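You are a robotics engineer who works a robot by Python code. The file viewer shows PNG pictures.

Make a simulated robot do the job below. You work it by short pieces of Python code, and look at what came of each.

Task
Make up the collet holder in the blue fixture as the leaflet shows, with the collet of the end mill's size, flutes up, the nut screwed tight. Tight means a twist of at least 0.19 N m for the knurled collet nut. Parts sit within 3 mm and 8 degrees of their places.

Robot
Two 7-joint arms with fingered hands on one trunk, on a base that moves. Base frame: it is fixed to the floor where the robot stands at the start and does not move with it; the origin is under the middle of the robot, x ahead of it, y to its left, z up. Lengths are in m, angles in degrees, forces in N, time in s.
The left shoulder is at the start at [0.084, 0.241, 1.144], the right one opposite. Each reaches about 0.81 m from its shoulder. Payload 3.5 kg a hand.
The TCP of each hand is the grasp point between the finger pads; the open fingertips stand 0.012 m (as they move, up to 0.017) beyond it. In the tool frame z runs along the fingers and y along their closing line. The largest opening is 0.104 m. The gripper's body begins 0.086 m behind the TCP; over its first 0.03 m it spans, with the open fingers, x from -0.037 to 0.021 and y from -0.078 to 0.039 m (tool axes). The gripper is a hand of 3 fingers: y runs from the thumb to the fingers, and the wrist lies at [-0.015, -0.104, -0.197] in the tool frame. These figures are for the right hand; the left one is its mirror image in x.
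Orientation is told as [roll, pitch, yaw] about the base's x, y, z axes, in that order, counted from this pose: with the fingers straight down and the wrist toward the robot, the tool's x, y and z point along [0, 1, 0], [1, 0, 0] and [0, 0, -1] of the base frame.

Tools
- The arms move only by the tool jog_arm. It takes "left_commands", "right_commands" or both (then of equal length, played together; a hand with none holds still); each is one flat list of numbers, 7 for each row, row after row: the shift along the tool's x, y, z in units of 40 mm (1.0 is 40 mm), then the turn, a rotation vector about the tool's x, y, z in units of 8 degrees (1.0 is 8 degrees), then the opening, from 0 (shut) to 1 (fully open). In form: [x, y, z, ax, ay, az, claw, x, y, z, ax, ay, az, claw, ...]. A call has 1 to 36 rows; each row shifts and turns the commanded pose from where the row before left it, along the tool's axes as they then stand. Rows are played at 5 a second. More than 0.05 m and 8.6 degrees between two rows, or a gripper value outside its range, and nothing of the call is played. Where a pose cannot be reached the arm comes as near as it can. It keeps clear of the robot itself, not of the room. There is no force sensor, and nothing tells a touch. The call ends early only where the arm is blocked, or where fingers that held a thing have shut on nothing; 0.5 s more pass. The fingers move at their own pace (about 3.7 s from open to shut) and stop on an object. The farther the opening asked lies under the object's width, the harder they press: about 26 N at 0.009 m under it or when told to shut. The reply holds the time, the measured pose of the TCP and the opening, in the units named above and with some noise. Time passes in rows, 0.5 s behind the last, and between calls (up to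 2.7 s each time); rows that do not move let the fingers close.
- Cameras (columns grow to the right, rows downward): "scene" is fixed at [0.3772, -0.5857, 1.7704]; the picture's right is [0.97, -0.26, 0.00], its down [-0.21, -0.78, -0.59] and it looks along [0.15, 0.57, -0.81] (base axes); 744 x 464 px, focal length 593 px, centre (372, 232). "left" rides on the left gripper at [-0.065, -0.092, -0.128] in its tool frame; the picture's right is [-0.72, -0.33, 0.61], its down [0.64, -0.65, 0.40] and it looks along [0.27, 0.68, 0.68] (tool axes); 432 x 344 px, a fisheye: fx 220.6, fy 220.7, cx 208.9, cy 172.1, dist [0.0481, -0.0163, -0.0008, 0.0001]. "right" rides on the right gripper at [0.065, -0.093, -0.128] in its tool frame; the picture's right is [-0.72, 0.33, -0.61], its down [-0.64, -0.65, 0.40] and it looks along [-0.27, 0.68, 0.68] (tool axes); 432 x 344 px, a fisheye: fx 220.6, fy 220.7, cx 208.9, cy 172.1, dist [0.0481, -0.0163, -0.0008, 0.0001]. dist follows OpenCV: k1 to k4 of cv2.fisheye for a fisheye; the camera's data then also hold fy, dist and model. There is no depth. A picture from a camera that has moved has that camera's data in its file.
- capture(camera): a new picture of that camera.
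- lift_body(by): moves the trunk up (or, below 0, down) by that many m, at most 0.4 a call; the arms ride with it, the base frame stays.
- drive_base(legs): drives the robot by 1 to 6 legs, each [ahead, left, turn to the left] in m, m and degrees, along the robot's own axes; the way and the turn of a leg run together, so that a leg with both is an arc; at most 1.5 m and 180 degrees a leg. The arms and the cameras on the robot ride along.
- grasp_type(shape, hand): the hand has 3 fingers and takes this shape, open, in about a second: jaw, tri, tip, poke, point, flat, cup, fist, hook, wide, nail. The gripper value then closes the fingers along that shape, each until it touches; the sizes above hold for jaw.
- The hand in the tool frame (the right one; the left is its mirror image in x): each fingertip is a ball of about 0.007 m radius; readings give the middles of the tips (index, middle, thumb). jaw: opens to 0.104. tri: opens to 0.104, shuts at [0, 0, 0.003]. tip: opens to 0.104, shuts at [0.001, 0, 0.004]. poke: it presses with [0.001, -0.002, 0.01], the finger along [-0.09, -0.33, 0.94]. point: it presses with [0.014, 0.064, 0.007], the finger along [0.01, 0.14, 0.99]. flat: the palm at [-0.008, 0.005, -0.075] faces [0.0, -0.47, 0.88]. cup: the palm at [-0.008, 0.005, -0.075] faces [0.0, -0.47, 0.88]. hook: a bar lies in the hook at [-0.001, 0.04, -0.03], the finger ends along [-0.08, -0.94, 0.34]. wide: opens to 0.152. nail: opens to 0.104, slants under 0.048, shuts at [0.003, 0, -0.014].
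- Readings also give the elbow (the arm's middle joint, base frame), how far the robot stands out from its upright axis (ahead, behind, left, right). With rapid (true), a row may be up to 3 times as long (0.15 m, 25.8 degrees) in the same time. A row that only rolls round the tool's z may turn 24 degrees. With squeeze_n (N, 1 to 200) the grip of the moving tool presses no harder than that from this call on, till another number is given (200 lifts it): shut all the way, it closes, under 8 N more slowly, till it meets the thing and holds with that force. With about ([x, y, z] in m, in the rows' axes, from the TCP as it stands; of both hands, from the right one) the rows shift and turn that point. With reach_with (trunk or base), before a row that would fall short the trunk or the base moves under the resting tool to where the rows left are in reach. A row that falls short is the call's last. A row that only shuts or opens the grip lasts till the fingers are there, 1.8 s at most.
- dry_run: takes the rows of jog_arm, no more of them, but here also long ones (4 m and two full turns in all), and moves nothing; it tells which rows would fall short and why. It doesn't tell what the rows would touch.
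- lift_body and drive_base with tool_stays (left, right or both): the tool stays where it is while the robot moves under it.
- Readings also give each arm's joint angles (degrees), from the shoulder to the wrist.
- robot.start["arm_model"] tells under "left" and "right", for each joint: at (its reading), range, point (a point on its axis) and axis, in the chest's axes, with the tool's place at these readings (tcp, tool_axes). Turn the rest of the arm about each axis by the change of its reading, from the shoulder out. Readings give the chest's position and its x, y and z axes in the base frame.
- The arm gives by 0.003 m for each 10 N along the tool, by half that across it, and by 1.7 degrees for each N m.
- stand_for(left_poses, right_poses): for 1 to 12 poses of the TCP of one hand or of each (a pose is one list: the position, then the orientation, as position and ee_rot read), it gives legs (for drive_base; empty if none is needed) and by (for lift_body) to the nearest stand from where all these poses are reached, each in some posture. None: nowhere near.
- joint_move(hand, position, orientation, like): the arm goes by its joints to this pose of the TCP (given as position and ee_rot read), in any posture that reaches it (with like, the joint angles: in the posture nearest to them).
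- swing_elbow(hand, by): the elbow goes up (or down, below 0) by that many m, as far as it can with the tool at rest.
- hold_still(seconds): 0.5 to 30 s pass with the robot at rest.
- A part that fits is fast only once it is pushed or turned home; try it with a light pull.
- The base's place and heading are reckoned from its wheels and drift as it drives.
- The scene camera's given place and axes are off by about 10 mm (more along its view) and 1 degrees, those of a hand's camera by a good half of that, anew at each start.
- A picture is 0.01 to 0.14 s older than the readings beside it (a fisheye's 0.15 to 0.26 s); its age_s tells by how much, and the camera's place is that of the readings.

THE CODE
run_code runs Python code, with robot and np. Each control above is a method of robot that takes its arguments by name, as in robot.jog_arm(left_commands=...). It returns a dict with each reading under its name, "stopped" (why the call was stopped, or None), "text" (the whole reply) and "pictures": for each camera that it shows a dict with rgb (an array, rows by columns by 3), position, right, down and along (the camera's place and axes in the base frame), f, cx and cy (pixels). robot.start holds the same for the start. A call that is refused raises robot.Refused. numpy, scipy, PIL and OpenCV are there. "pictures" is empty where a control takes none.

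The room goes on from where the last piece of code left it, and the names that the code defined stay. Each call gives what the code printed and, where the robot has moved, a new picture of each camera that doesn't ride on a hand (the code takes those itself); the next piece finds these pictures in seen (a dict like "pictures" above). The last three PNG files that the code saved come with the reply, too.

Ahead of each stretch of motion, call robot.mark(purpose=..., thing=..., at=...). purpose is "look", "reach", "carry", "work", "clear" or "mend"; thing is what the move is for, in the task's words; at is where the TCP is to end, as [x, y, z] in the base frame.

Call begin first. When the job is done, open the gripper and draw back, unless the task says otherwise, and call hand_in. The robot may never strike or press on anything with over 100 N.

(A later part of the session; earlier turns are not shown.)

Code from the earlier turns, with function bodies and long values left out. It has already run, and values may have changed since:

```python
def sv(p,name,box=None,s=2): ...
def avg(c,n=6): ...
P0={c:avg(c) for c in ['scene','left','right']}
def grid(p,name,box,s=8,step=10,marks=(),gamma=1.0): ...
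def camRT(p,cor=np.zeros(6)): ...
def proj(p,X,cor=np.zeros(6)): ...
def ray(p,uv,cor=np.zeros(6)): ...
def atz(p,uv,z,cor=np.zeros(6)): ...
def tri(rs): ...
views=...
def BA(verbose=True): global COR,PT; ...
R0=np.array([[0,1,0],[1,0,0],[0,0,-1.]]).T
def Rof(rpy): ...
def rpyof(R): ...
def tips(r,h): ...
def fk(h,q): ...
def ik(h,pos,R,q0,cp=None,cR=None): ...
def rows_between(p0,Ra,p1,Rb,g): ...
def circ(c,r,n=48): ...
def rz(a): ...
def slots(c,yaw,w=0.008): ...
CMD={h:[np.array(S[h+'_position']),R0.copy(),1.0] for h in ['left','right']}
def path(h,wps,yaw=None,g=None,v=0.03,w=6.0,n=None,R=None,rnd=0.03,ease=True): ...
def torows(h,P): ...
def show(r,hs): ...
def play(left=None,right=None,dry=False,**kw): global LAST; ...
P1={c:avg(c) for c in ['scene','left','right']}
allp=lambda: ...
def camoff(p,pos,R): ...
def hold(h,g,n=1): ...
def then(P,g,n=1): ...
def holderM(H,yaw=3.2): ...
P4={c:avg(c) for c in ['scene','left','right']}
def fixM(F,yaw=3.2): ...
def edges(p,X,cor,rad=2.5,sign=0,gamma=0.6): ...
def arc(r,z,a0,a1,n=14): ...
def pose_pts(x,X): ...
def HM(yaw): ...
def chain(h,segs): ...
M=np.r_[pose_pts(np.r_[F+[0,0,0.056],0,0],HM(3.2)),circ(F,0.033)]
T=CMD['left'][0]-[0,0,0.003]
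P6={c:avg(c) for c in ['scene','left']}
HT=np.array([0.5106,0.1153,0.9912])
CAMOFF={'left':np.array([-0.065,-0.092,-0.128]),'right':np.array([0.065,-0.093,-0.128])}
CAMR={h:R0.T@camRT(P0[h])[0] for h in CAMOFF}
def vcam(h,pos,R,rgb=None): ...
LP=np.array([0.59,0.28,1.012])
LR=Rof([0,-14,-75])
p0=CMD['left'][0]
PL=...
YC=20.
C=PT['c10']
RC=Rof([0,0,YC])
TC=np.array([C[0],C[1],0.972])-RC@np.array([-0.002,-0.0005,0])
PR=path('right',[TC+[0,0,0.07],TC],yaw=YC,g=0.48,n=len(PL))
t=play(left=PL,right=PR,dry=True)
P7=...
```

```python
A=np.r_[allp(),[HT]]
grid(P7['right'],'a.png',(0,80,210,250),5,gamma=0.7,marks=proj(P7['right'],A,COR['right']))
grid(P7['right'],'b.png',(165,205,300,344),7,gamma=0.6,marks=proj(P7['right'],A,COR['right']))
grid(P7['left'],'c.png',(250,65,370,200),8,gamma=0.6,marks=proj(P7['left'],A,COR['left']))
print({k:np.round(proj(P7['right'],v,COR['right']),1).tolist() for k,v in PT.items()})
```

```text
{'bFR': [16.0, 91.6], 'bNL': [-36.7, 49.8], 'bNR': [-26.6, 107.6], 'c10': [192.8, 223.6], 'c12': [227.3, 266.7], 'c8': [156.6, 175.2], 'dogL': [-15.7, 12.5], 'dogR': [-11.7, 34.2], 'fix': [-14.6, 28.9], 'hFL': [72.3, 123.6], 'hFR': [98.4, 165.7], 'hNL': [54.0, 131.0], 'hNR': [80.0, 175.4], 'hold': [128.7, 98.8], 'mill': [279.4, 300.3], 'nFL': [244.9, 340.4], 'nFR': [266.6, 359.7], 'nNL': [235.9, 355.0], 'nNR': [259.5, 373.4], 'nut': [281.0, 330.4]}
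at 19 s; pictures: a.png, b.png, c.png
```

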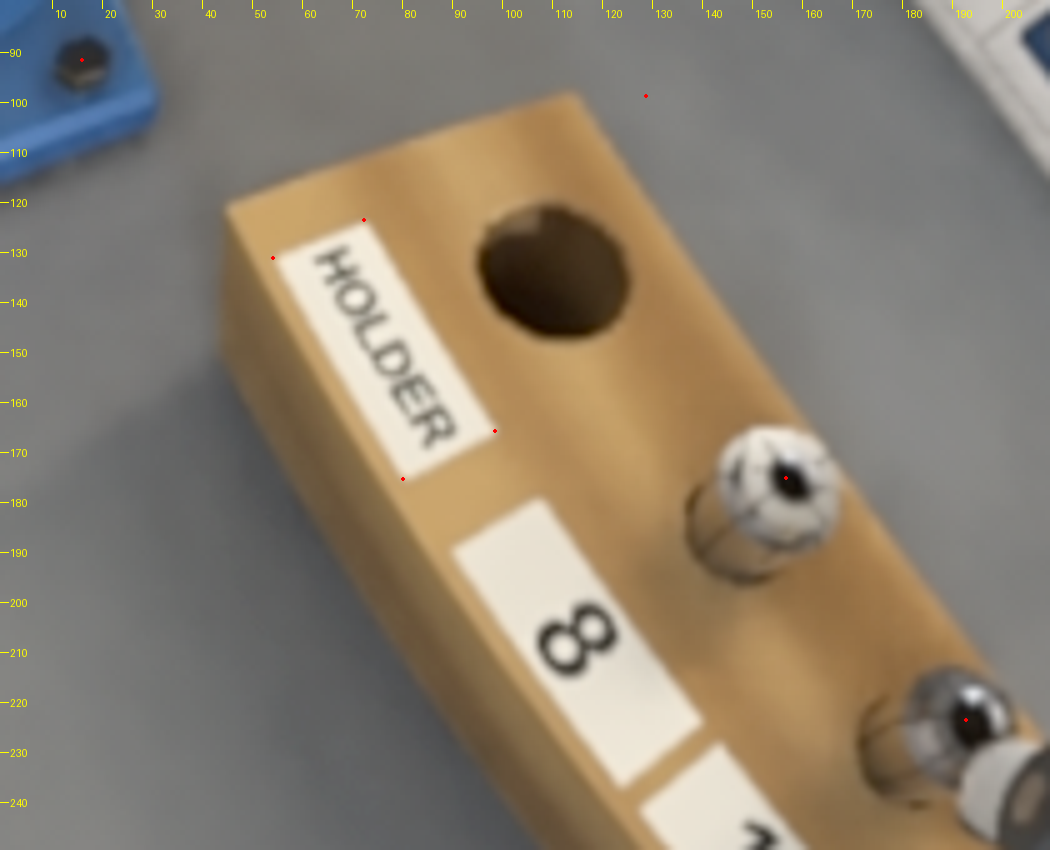

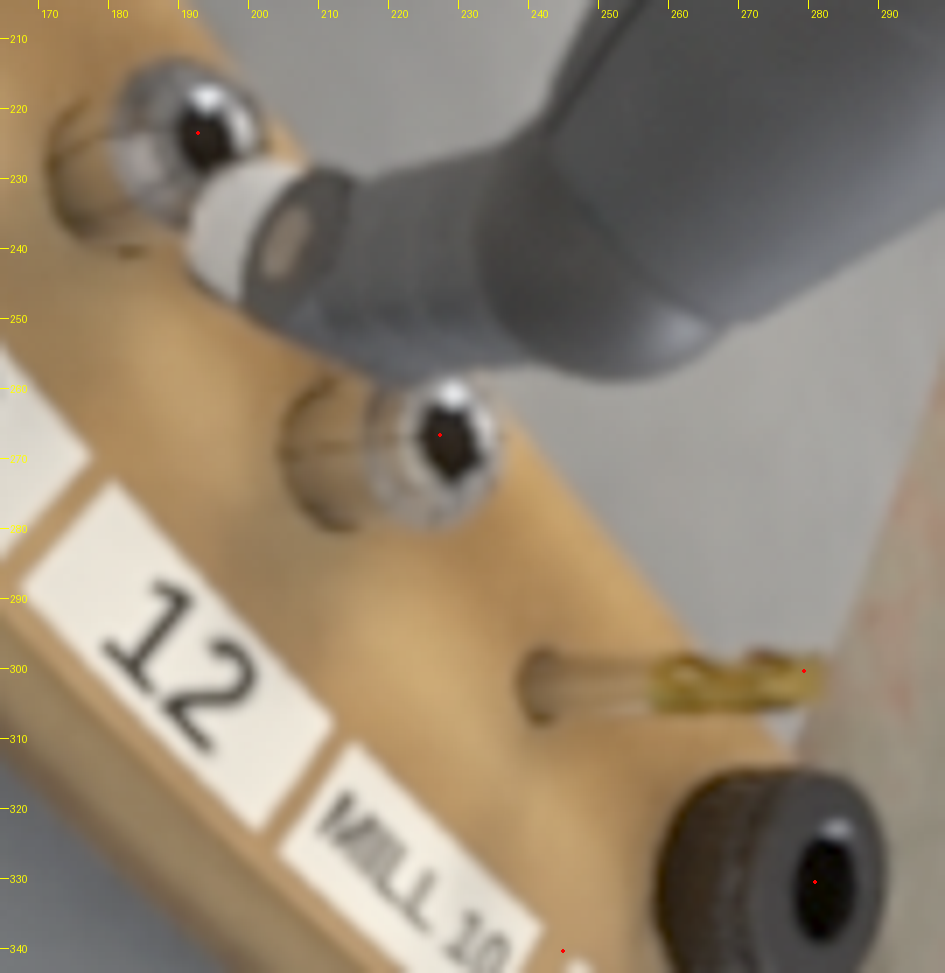

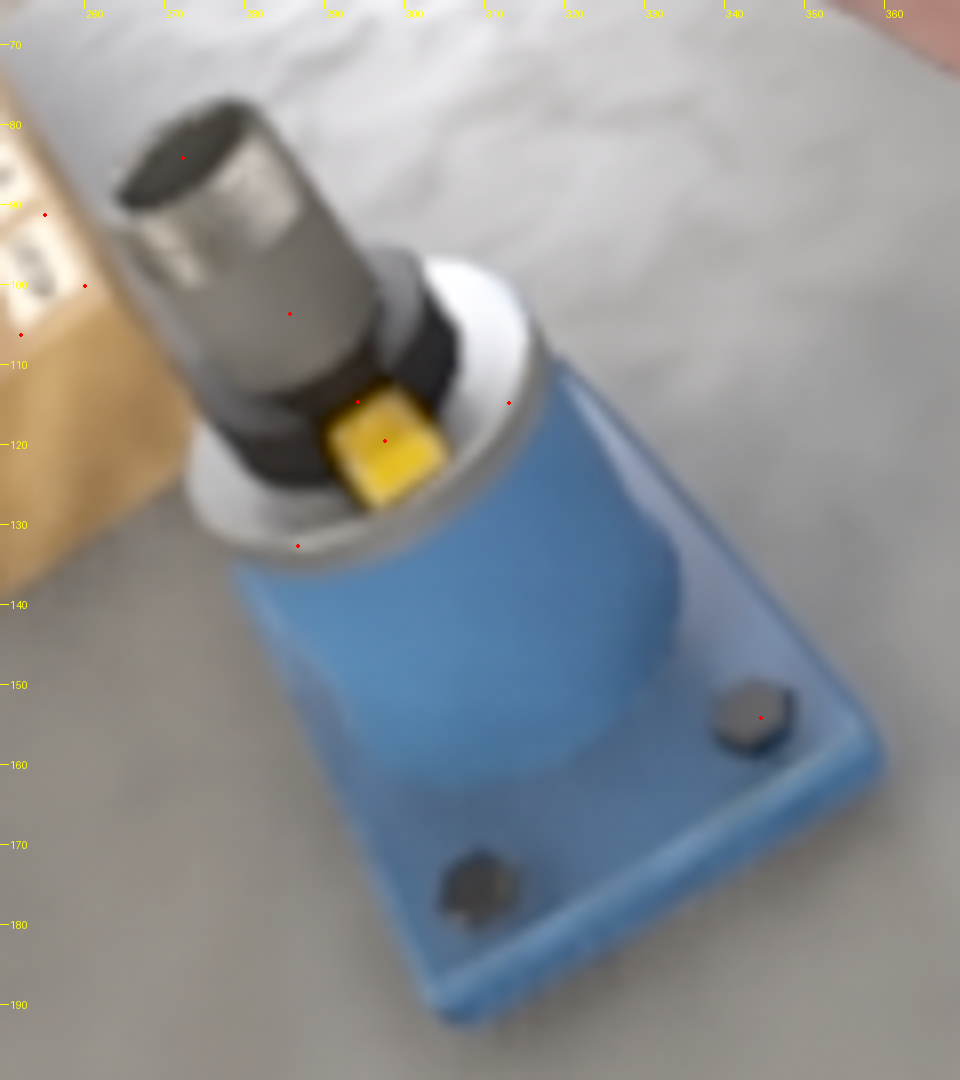

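```python
views.append(('right',P7['right'],dict(bFR=(16,91.5),hFL=(72.5,123.6),hFR=(98.7,166),hNL=(54.3,131.3),hNR=(80.6,176),c8=(157.4,175.7),c10=(193.7,224.2),c12=(228.7,267.5),mill=(280.5,301.3),nut=(282.4,331.5))))
views.append(('left',P7['left'],dict(bNL=(343.3,153.7),ht=(272.2,83.9))))
views.append(('scene',P7['scene'],dict(ht=(340.2,167.3))))
views.append(('left',P6['left'],dict(ht=(198.2,209.0))))
BA()
C=PT['c10'];Mi=PT['mill'];zr=PT['hFL'][2]
def colM(C,rb): return np.r_[circ(C,rb,16),circ(C-[0,0,0.007],0.011,32),circ([C[0],C[1],zr],0.0105,32)]
M=np.r_[colM(PT['c8'],.004),colM(PT['c10'],.005),colM(PT['c12'],.006),circ([Mi[0],Mi[1],zr],0.005,16),circ([Mi[0],Mi[1],zr+.02],0.005,16),circ(Mi,0.005,16)]
grid(P7['right'],'a.png',(130,155,290,315),6,gamma=0.7,marks=proj(P7['right'],M,COR['right']))
grid(P1['left'],'b.png',(325,45,425,180),8,gamma=0.7,marks=proj(P1['left'],M,COR['left']))
grid(P4['left'],'c.png',(340,15,420,95),11,gamma=0.7,marks=proj(P4['left'],M,COR['left']))
```

```text
scene [ 2.6  1.5 -4.3] [-0.18 -0.04  0.44] sd [2.5 2.9 2. ] [0.18 0.15 0.14]
left [-1.8  0.2  4.6] [-0.07  0.43  0.25] sd [0.7 0.6 1.2] [0.1  0.08 0.09]
right [-7.4  1.6 -8.9] [-0.16 -0.37  0.16] sd [0.7 0.7 1.1] [0.13 0.12 0.1 ]
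bFR [0.541  0.0595 0.8766] [0.7 0.7 1. ] [(0.1, 0.2), (0.2, -0.2), (0.0, -0.2), (-0.1, 0.2), (-0.2, -0.0), (-0.1, 0.0)]
bNL [0.4795 0.1689 0.8766] [0.7 0.7 1. ] [(0.4, -0.3), (0.3, 0.0), (0.1, -0.2), (0.4, -0.0)]
bNR [0.4849 0.0574 0.8766] [0.8 0.7 1. ] [(-0.1, 0.0), (0.1, -0.2), (-0.1, 0.1)]
c10 [ 0.6119 -0.1748  0.9377] [0.9 0.6 1.2] [(-0.1, 0.1), (0.2, 0.3), (-0.3, -0.5), (-0.0, -0.3), (0.0, 0.0)]
c12 [ 0.6146 -0.2297  0.9378] [0.9 0.7 1.2] [(-0.1, 0.1), (0.0, 0.3), (0.5, -0.2), (-0.0, -0.1), (-0.2, -0.0)]
c8 [ 0.6094 -0.12    0.9378] [0.9 0.6 1.2] [(0.0, 0.1), (0.2, 0.2), (-0.4, 0.9), (-0.3, -0.2), (0.0, -0.0)]
dogL [0.5095 0.1399 0.9436] [0.9 1.  1.8] [(-0.1, -0.4), (-0.0, 0.3), (0.1, -0.3)]
dogR [0.5123 0.0907 0.9437] [0.9 0.8 1.8] [(0.4, 0.0), (-0.0, -0.1), (0.1, 0.3)]
fix [0.5104 0.1147 0.9358] [1.  1.  2.2] [(-0.0, 0.0), (-0.1, -0.0), (0.1, -0.0)]
hFL [ 0.5748 -0.0308  0.9127] [0.8 0.8 1.3] [(0.1, -0.1), (0.2, -0.2), (0.1, 0.0), (-0.2, 0.2), (0.0, 0.1)]
hFR [ 0.5772 -0.0818  0.9127] [0.8 0.7 1.3] [(-0.1, 0.2), (-0.3, -0.5), (0.0, -0.0), (-0.1, 0.3), (0.1, 0.1)]
hNL [ 0.5544 -0.0322  0.9127] [0.8 0.8 1.3] [(0.0, 0.0), (0.1, -0.1), (-0.0, -0.2), (0.0, -0.0), (-0.1, -0.1)]
hNR [ 0.5569 -0.0828  0.9127] [0.8 0.7 1.3] [(-0.1, 0.2), (-0.0, -0.2), (-0.3, -0.2), (0.0, -0.2), (-0.1, -0.1)]
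hold [ 0.6057 -0.0557  0.9682] [1.  0.8 1.7] [(-0.3, 0.4), (0.2, -0.0), (0.3, 0.5), (-0.6, 0.0)]
ht [0.5103 0.1142 0.9922] [0.6 0.6 1. ] [(-0.5, 0.0), (-0.1, -0.2), (0.2, 0.2)]
mill [ 0.6178 -0.2846  0.966 ] [0.9 0.7 1.2] [(0.1, -0.0), (-0.1, 0.5), (0.3, -0.1), (0.3, -0.0), (0.1, -0.1)]
nFL [ 0.5886 -0.321   0.9127] [1.1 0.9 1.3] [(0.0, -0.1), (0.0, 0.1)]
nFR [ 0.5911 -0.3716  0.9128] [1.2 0.9 1.3] [(0.4, 0.0), (-0.7, 0.4)]
nNL [ 0.5683 -0.3213  0.9127] [1.1 0.9 1.3] [(-0.2, -0.3), (0.5, 0.1)]
nNR [ 0.5711 -0.3727  0.9127] [1.1 0.9 1.3] [(0.1, 0.2), (-0.4, -0.1)]
nut [ 0.6204 -0.345   0.935 ] [1.1 0.9 1.4] [(-0.2, -0.1), (-0.1, 0.4), (0.9, 0.1), (-0.0, -0.1)]
k scene [ 0.1 -0.8]
k scene [-0.6  0.3]
k scene [0.3 0.3]
k scene [ 0.9 -0.5]
k right [0.5 1.4]
k right [-0.3  0.5]
k right [-0.  -1.1]
k left [2.2 0.6]
k left [ 2.  -0.4]
k left [ 0.7 -2. ]
k scene [-1.1 -0.8]
k scene [-0.3 -0.5]
k right [ 0.1 -0.8]
k right [-1.2 -0.5]
at 19 s; pictures: a.png, b.png, c.png
```

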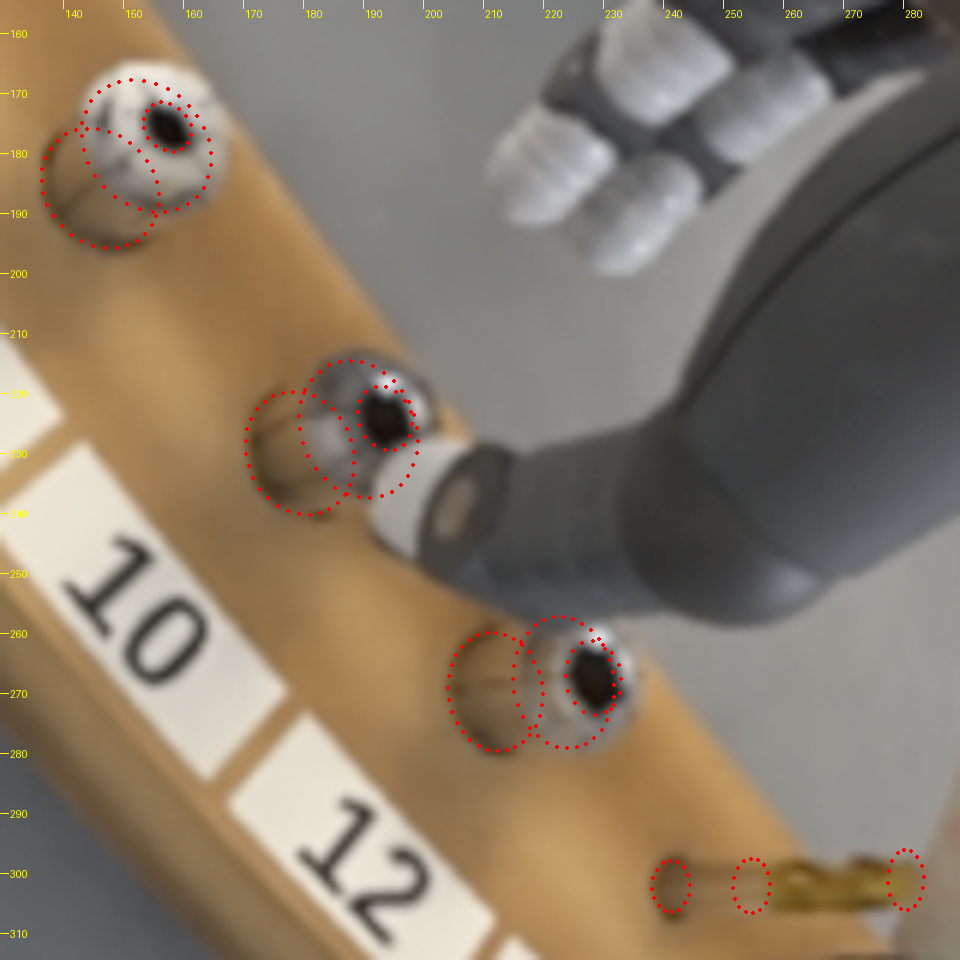

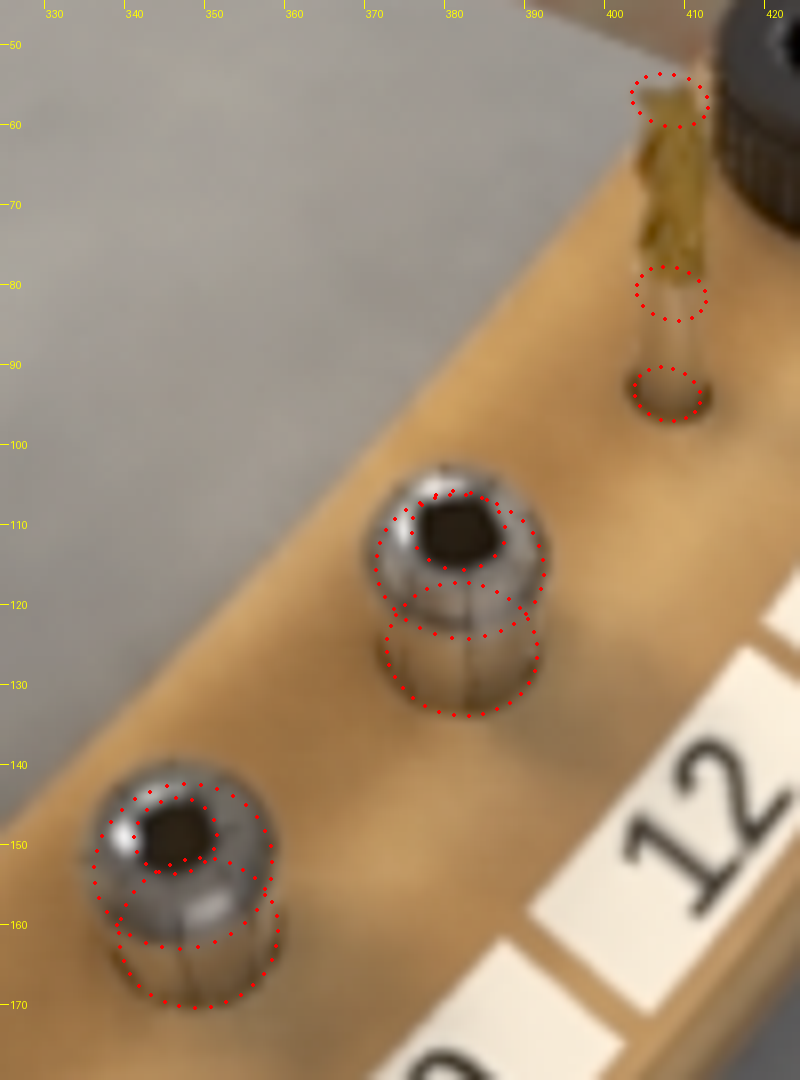

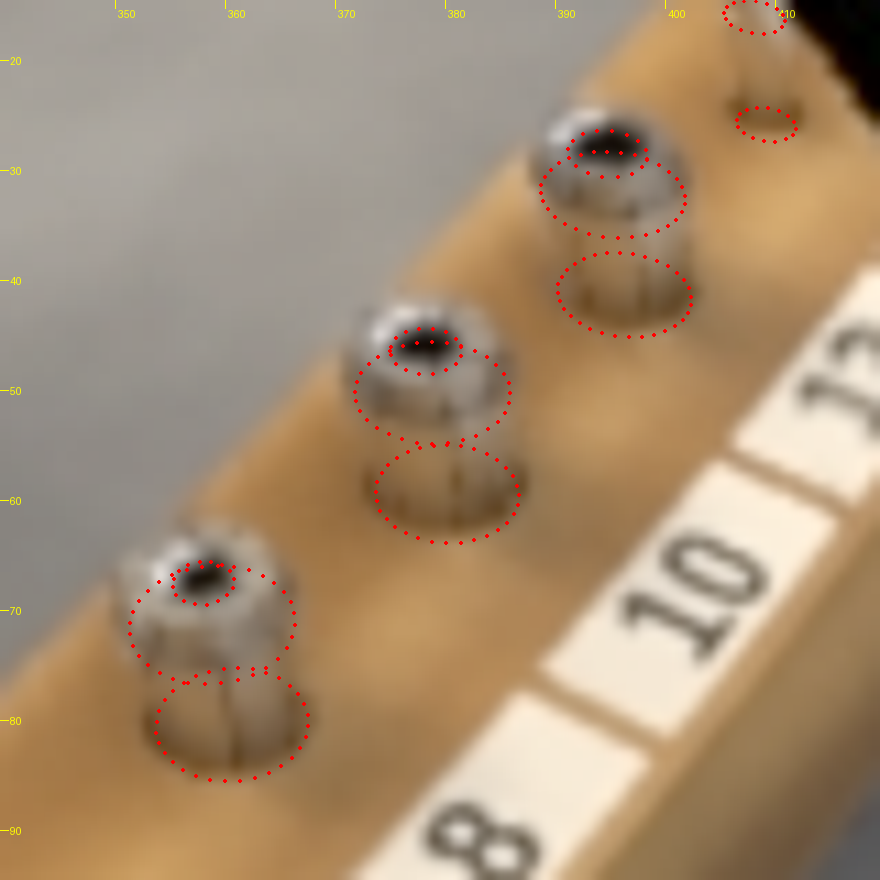

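```python
def camerr(p,h='right'): return np.round((p['position']-CMD[h][1]@CAMOFF[h]-CMD[h][0])*1e3,1)
print('cam err',camerr(P7['right']))
T=np.array([C[0],C[1],0.9322])-RC@np.array([-0.0015,-0.0003,0])+[-0.0003,0.0003,0]
robot.mark(purpose='reach',thing='collet 10',at=T.tolist())
r=play(right=then(path('right',[T],g=0.36,v=0.014),0,2),squeeze_n=10);r8=r;T8=T
P8={c:avg(c) for c in ['scene','left','right']};print('cam err',camerr(P8['right']))
def colM(C): return np.r_[circ(C,0.005,16),circ(C-[0,0,0.0045],0.012,32)]
M=colM(C)
grid(P8['right'],'a.png',(175,160,265,240),10,gamma=0.7,marks=proj(P8['right'],M,COR['right']))
grid(P8['scene'],'b.png',(415,275,485,335),12,gamma=0.7,marks=proj(P8['scene'],M,COR['scene']))
```

```text
cam err [ 2.2 -0.6 -1.4]
t 22.3 stopped None chest [0.0662, 0.0001, 1.1473]
right [0.6111, -0.172, 0.9306] [0.0, -0.2, 20.0] gap 0.0179 err mm [-0.2  1.  -1.6] 
  tips [[0.0068, 0.013, 0.0046], [-0.0109, 0.0149, 0.0026], [0.0014, -0.0172, 0.0028]] q [76.0, 38.1, -58.0, 95.2, 54.2, -74.3, 28.6]
["right joints allow a turn about the tool's z of: [130.0, -90.0]"]
cam err [-0.7  0.4 -2. ]
at 22 s; pictures: scene, a.png, b.png
```

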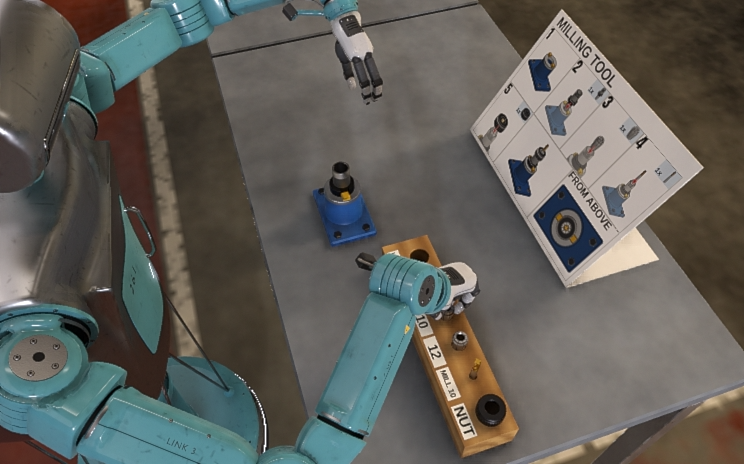

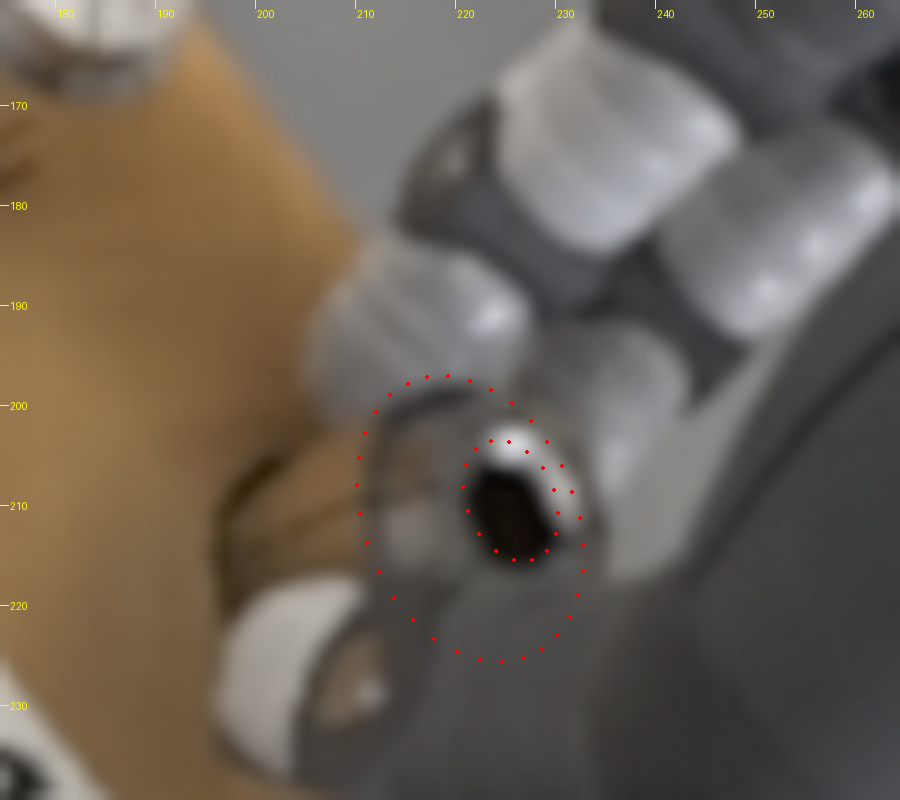

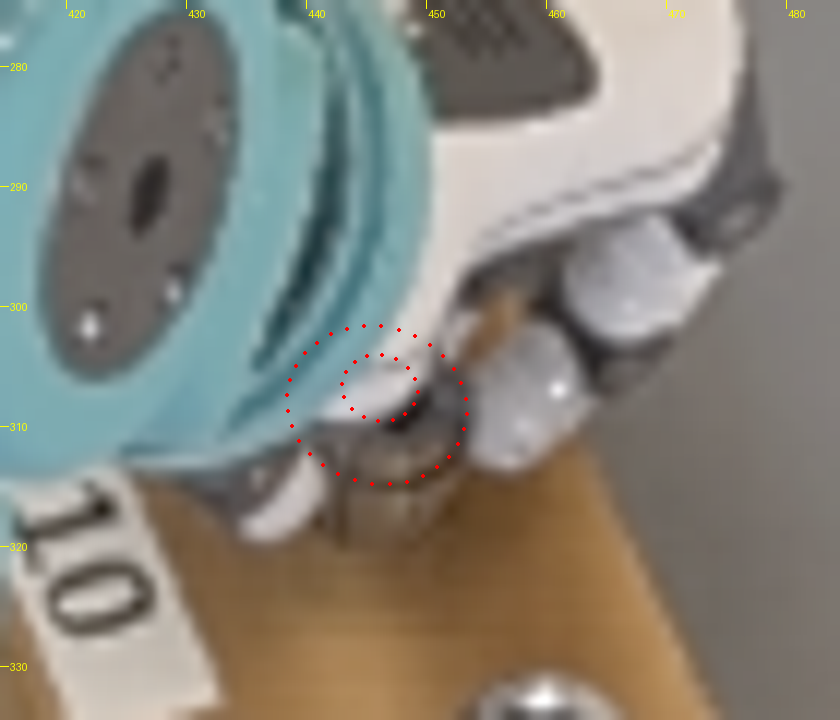

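```python
CMD['right'][0]=CMD['right'][0]+[0.0003,0,-0.0012]
HT=PT['ht'].copy()
off=C-CMD['right'][0];print(off)
T=np.array([HT[0]-off[0],HT[1]-off[1],1.036]);p0=CMD['right'][0]
P=chain('right',[dict(wps=[p0+[0,0,0.024]],n=3,ease=False),dict(wps=[p0+[0,0,0.075],(0.545,0.02,1.056),T+[0,0,0.02],T],v=0.033)])
t=play(right=P,dry=True)
if 'every row is in reach' in t:
    robot.mark(purpose='carry',thing='collet 10',at=[float(T[0]),float(T[1]),1.002])
    r=play(right=P);r9=r
    P9={c:avg(c) for c in ['scene','left','right']};print('cam err',camerr(P9['right']))
    Ct=T+off
    M=np.r_[colM(Ct),circ(Ct-[0,0,0.036],0.008,24),circ(HT,0.012,32),circ(HT,0.015,32)]
    grid(P9['right'],'a.png',(140,175,250,265),9,gamma=0.7,marks=proj(P9['right'],M,COR['right']))
    grid(P9['scene'],'b.png',(310,125,370,190),12,gamma=0.7,marks=proj(P9['scene'],M,COR['scene']))
    grid(P9['left'],'c.png',(220,25,305,110),10,gamma=0.7,marks=proj(P7['left'],M,COR['left']))
```

```text
[ 0.00023112 -0.00181214  0.00671142]
18 rows: every row is in reach
right fingertips at the last pose, as now bent (base frame): [[0.52, 0.127, 1.033], [0.528, 0.111, 1.034], [0.494, 0.111, 1.034]]
t 26.4 stopped None chest [0.066, 0.0002, 1.1475]
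right [0.5078, 0.117, 1.0357] [0.0, -0.2, 20.0] gap 0.0166 err mm [-2.3  1.  -0.3] 
  tips [[0.0069, 0.0119, 0.003], [-0.0118, 0.0149, 0.0037], [0.0004, -0.0183, 0.0036]] q [103.9, -1.5, -77.3, 87.3, 58.5, -88.2, 66.0]
["right joints allow a turn about the tool's z of: [60.0, -100.0]"]
cam err [-1.  -0.6  0. ]
at 26 s; pictures: scene, a.png, b.png, c.png
```

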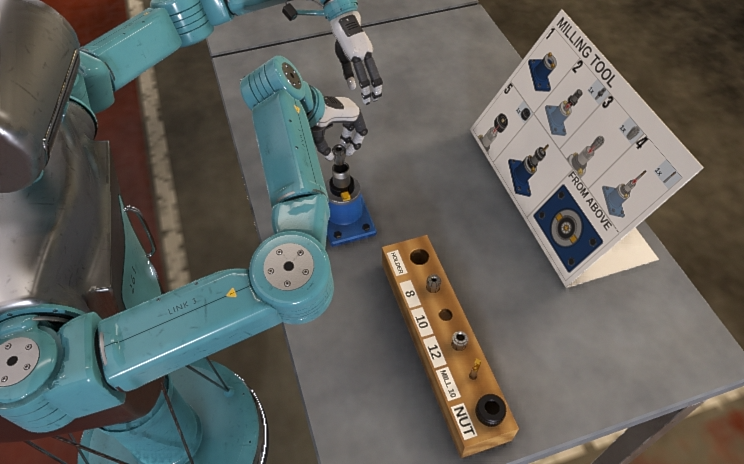

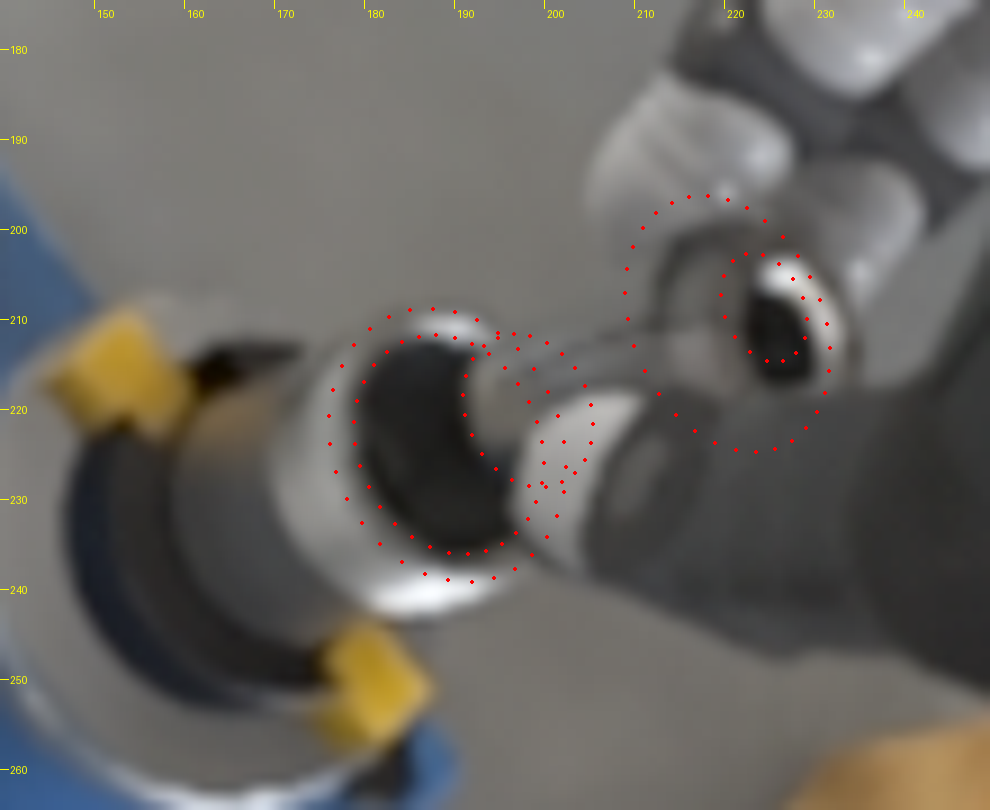

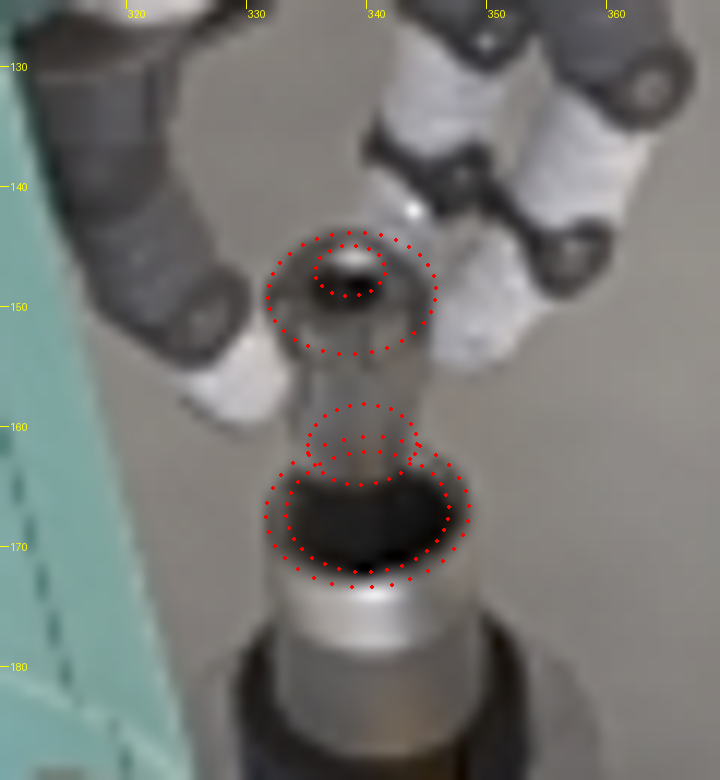

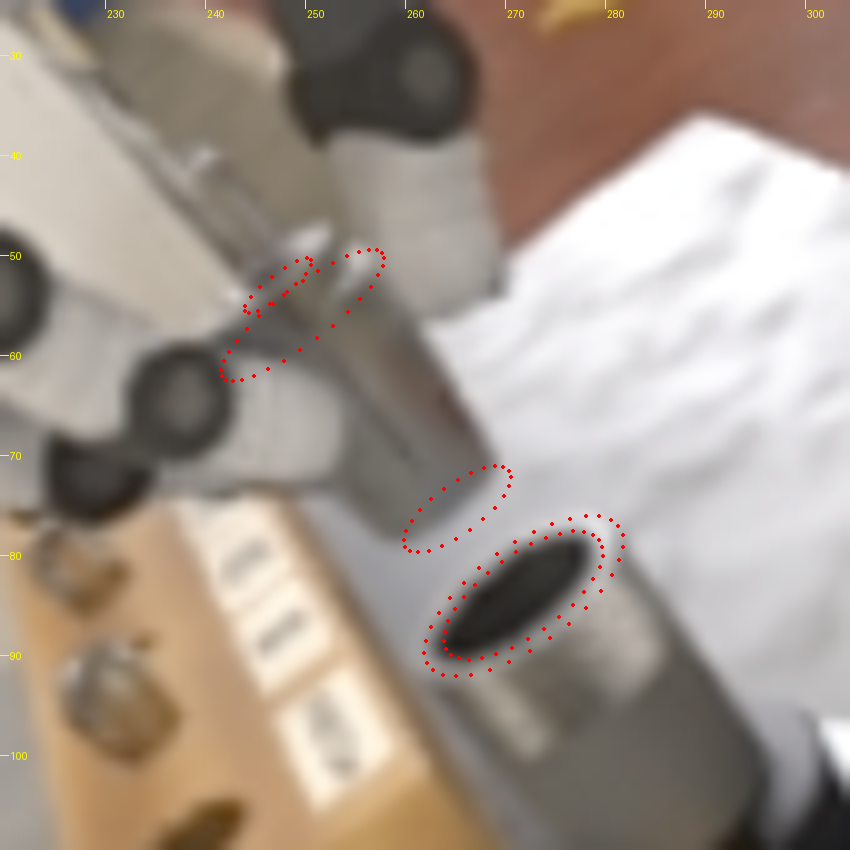

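```python
T=CMD['right'][0]+[0.0003,0.0006,0];T[2]=1.0015
r=play(right=path('right',[T],v=0.009));r10=r;T10=T.copy()
P10={c:avg(c) for c in ['scene','left','right']};print('cam err',camerr(P10['right']))
Ct=np.array([HT[0],HT[1],T[2]+off[2]])
M=np.r_[colM(Ct),circ(HT,0.015,32)]
def three(P,M,br=(160,175,260,260),bs=(310,135,370,200),bl=(230,40,315,125),g=0.7):
    grid(P['right'],'a.png',br,900/(br[2]-br[0]),gamma=g,marks=proj(P['right'],M,COR['right']))
    grid(P['scene'],'b.png',bs,720/(bs[2]-bs[0]),gamma=g,marks=proj(P['scene'],M,COR['scene']))
    grid(P['left'],'c.png',bl,850/(bl[2]-bl[0]),gamma=g,marks=proj(P7['left'],M,COR['left']))
three(P10,M)
```

```text
t 27.6 stopped None chest [0.066, 0.0, 1.1475]
right [0.51, 0.1176, 1.004] [0.1, -0.4, 20.1] gap 0.0171 err mm [-0.4  1.   2.5] 
  tips [[0.0057, 0.0134, 0.0036], [-0.0118, 0.0149, 0.0037], [0.0011, -0.0167, 0.0025]] q [100.5, -1.0, -79.5, 88.5, 55.2, -86.2, 67.4]
["right joints allow a turn about the tool's z of: [60.0, -100.0]"]
cam err [ 0.8 -1.   2.7]
at 28 s; pictures: scene, a.png, b.png, c.png
```

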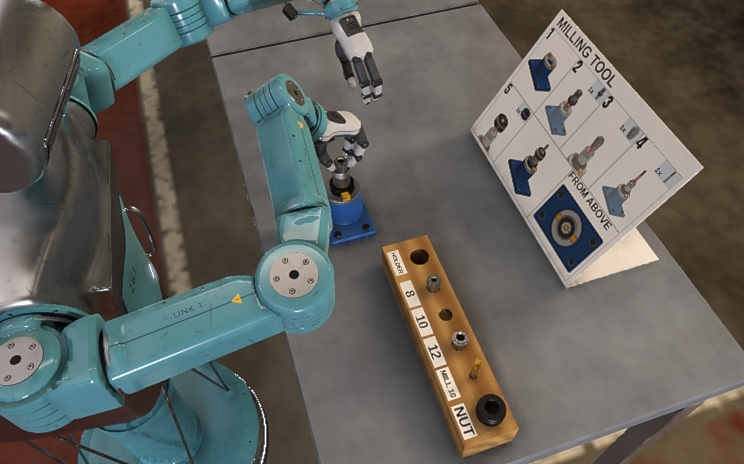

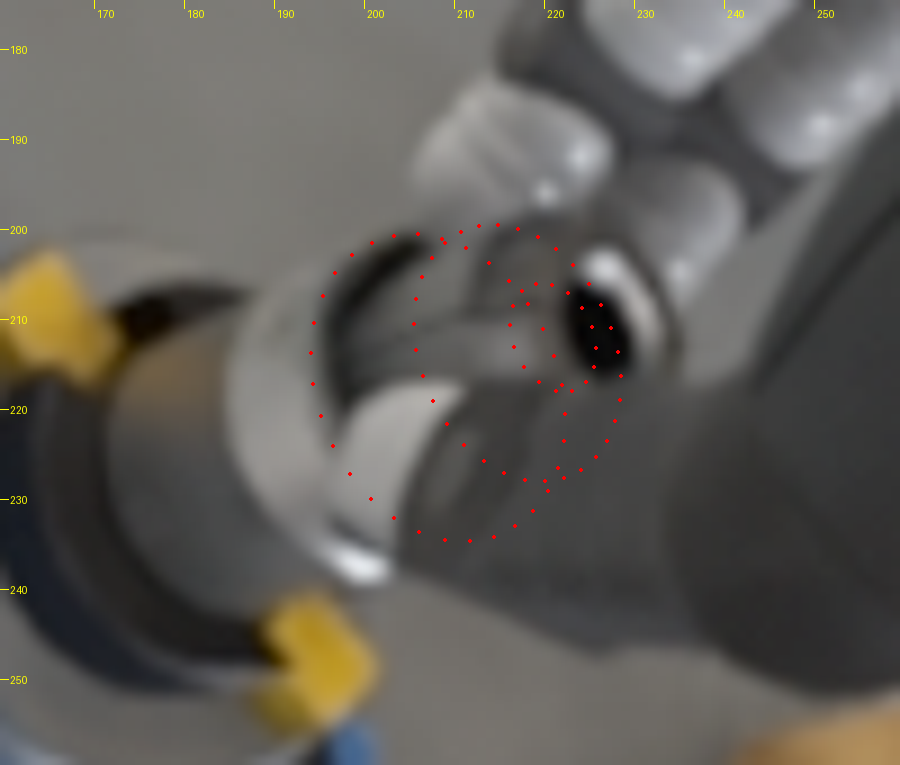

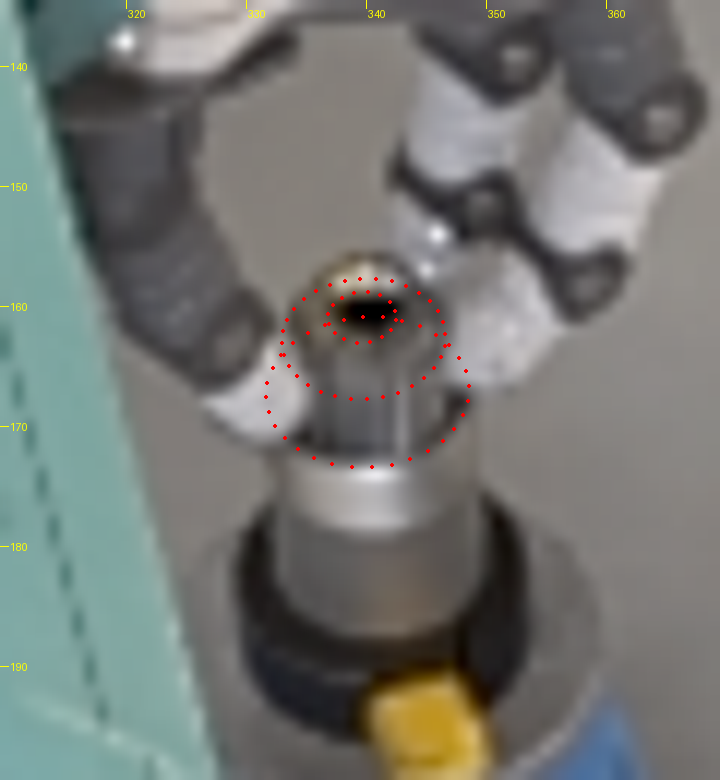

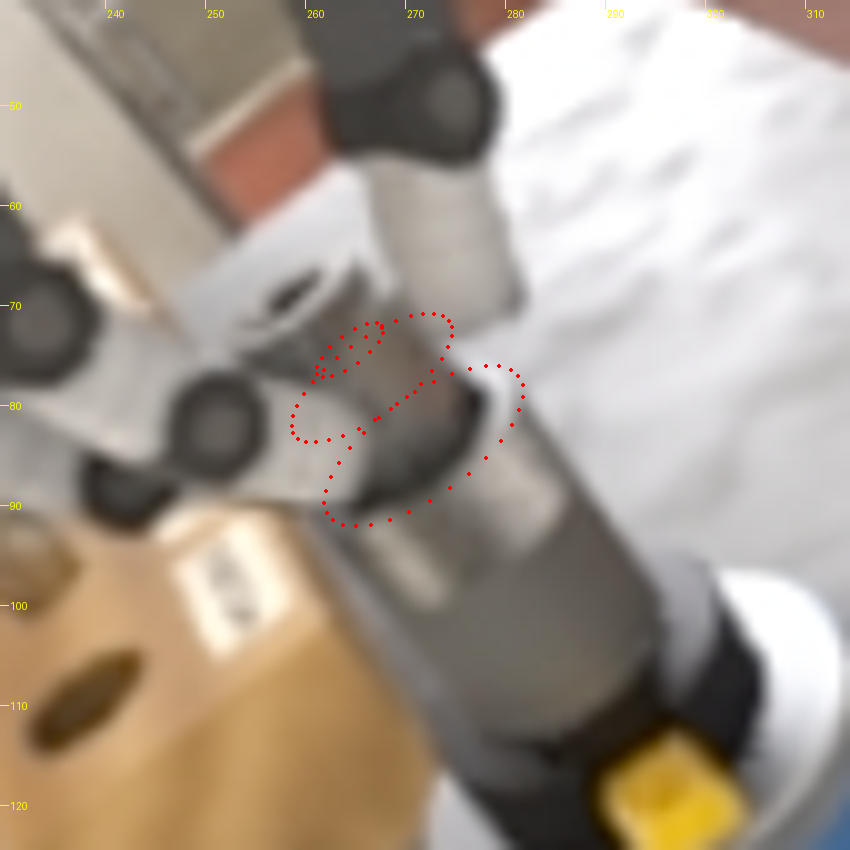

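```python
p0=CMD['right'][0]
robot.mark(purpose='clear',thing='collet 10',at=(p0+[0,0,0.004]).tolist())
r=play(right=chain('right',[dict(wps=[p0+[0,0,0.004]],g=0.2,n=1),dict(wps=[p0+[0,0,0.004]],g=0.36,n=1)]))
P11={c:avg(c) for c in ['scene','left','right']};print('cam err',camerr(P11['right']))
M=np.r_[circ(HT+[0,0,0.008],0.005,16),circ(HT,0.015,32)]
three(P11,M)
```

```text
t 29.0 stopped None chest [0.0661, 0.0001, 1.1475]
right [0.5097, 0.1165, 1.0066] [0.1, -0.2, 20.0] gap 0.0358 err mm [-0.7 -0.1  1.1] 
  tips [[0.0054, 0.025, 0.0051], [-0.011, 0.0259, 0.0037], [0.0004, -0.0256, 0.0024]] q [100.7, -1.1, -79.3, 88.3, 55.5, -86.4, 67.1]
["right joints allow a turn about the tool's z of: [60.0, -100.0]"]
cam err [ 0.4 -1.4  2.2]
at 29 s; pictures: scene, a.png, b.png, c.png
```

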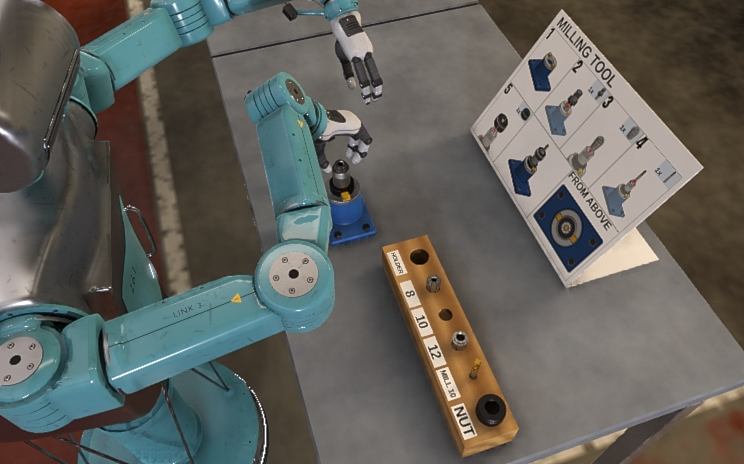

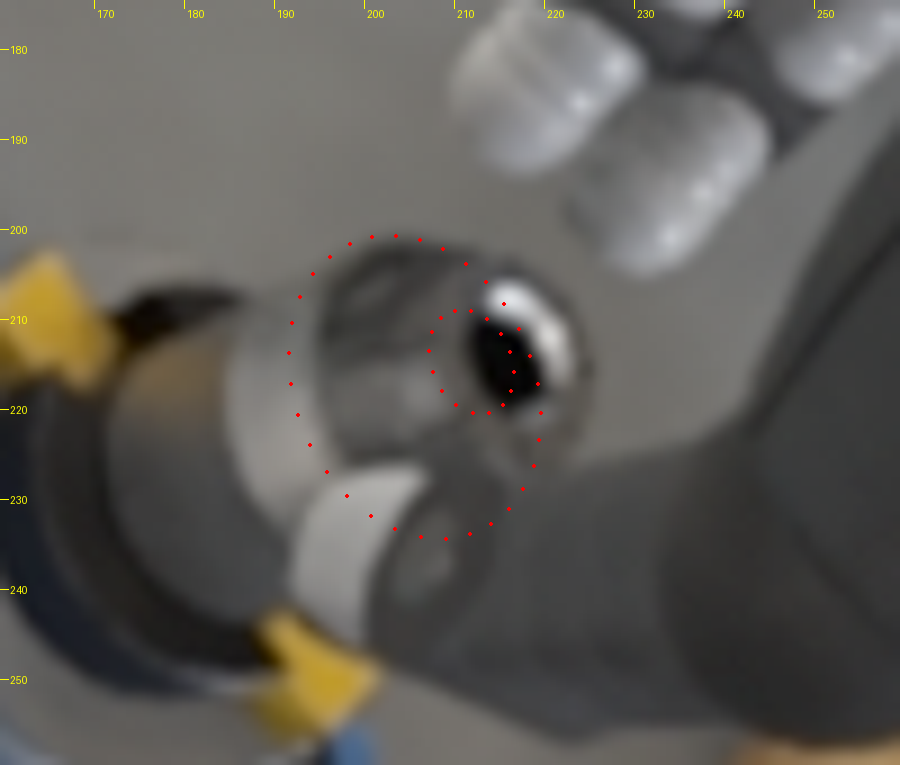

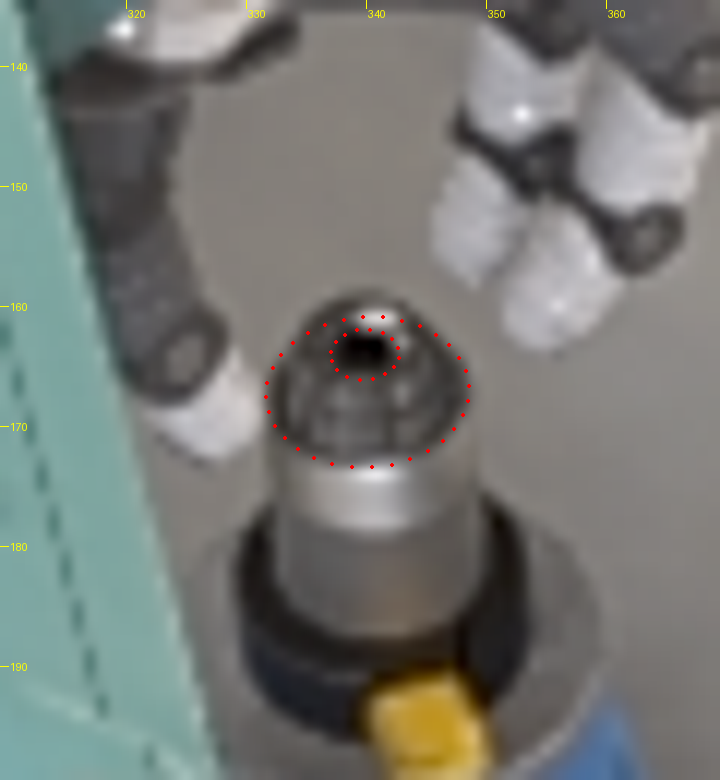

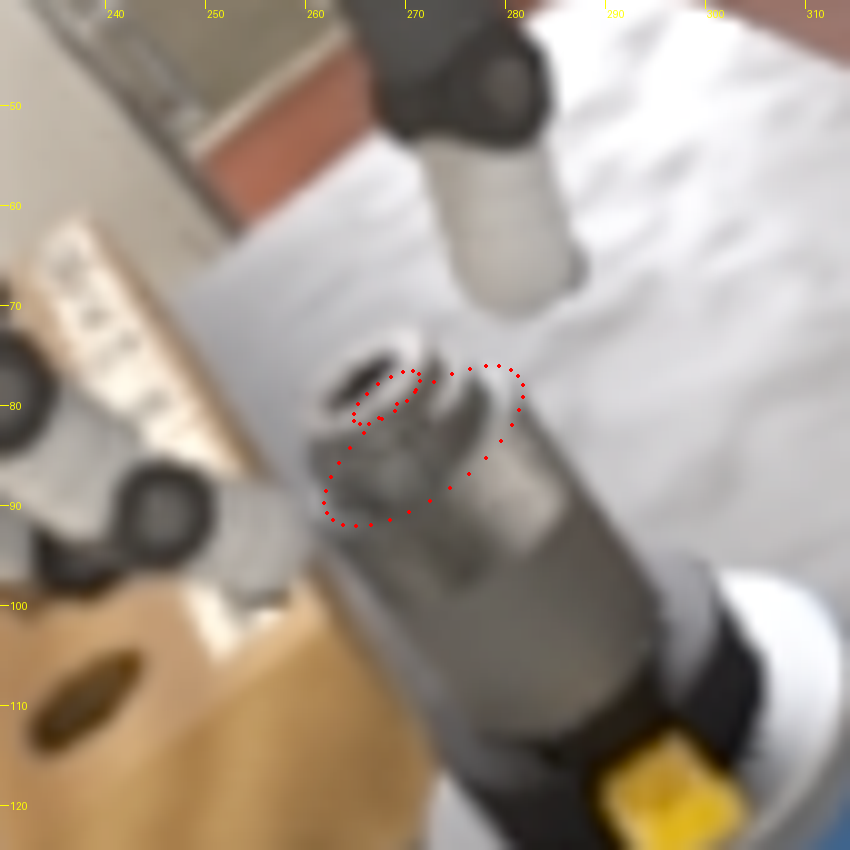

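```python
Mi=np.array([0.6176,-0.2846,0.967])
T=np.array([Mi[0],Mi[1],0.9405])-RC@np.array([-0.0022,0.0005,0]);p0=CMD['right'][0]
P=chain('right',[dict(wps=[p0+[0,0,0.04],T+[0,0,0.085],T+[0,0,0.04]],v=0.036,g=0.34),dict(wps=[T],n=4,ease=False,g=0.28)])
t=play(right=P,dry=True)
if 'every row is in reach' in t:
    robot.mark(purpose='reach',thing='end mill',at=T.tolist())
    r=play(right=P);r12=r
    P12={c:avg(c) for c in ['scene','left','right']};print('cam err',camerr(P12['right']))
    M=np.r_[circ([Mi[0],Mi[1],zr],0.005,16),circ(Mi,0.005,16),circ(HT+[0,0,0.011],0.005,16),circ(HT,0.015,32)]
    three(P12,M,br=(175,160,275,245),bs=(445,335,505,400),bl=(245,55,305,115))
```

```text
22 rows: every row is in reach
right fingertips at the last pose, as now bent (base frame): [[0.638, -0.268, 0.937], [0.645, -0.284, 0.937], [0.592, -0.29, 0.938]]
t 33.8 stopped None chest [0.0636, 0.0002, 1.1485]
right [0.6175, -0.2828, 0.9423] [0.1, -0.1, 20.0] gap 0.0302 err mm [ 1.1 -0.1  1.8] 
  tips [[0.0056, 0.022, 0.0043], [-0.011, 0.0218, 0.004], [-0.0011, -0.0227, 0.003]] q [86.2, 53.8, -70.7, 90.6, 71.7, -61.8, 16.5]
["right joints allow a turn about the tool's z of: [140.0, -80.0]"]
cam err [ 1.4 -1.3  1.5]
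at 34 s; pictures: scene, a.png, b.png, c.png
```

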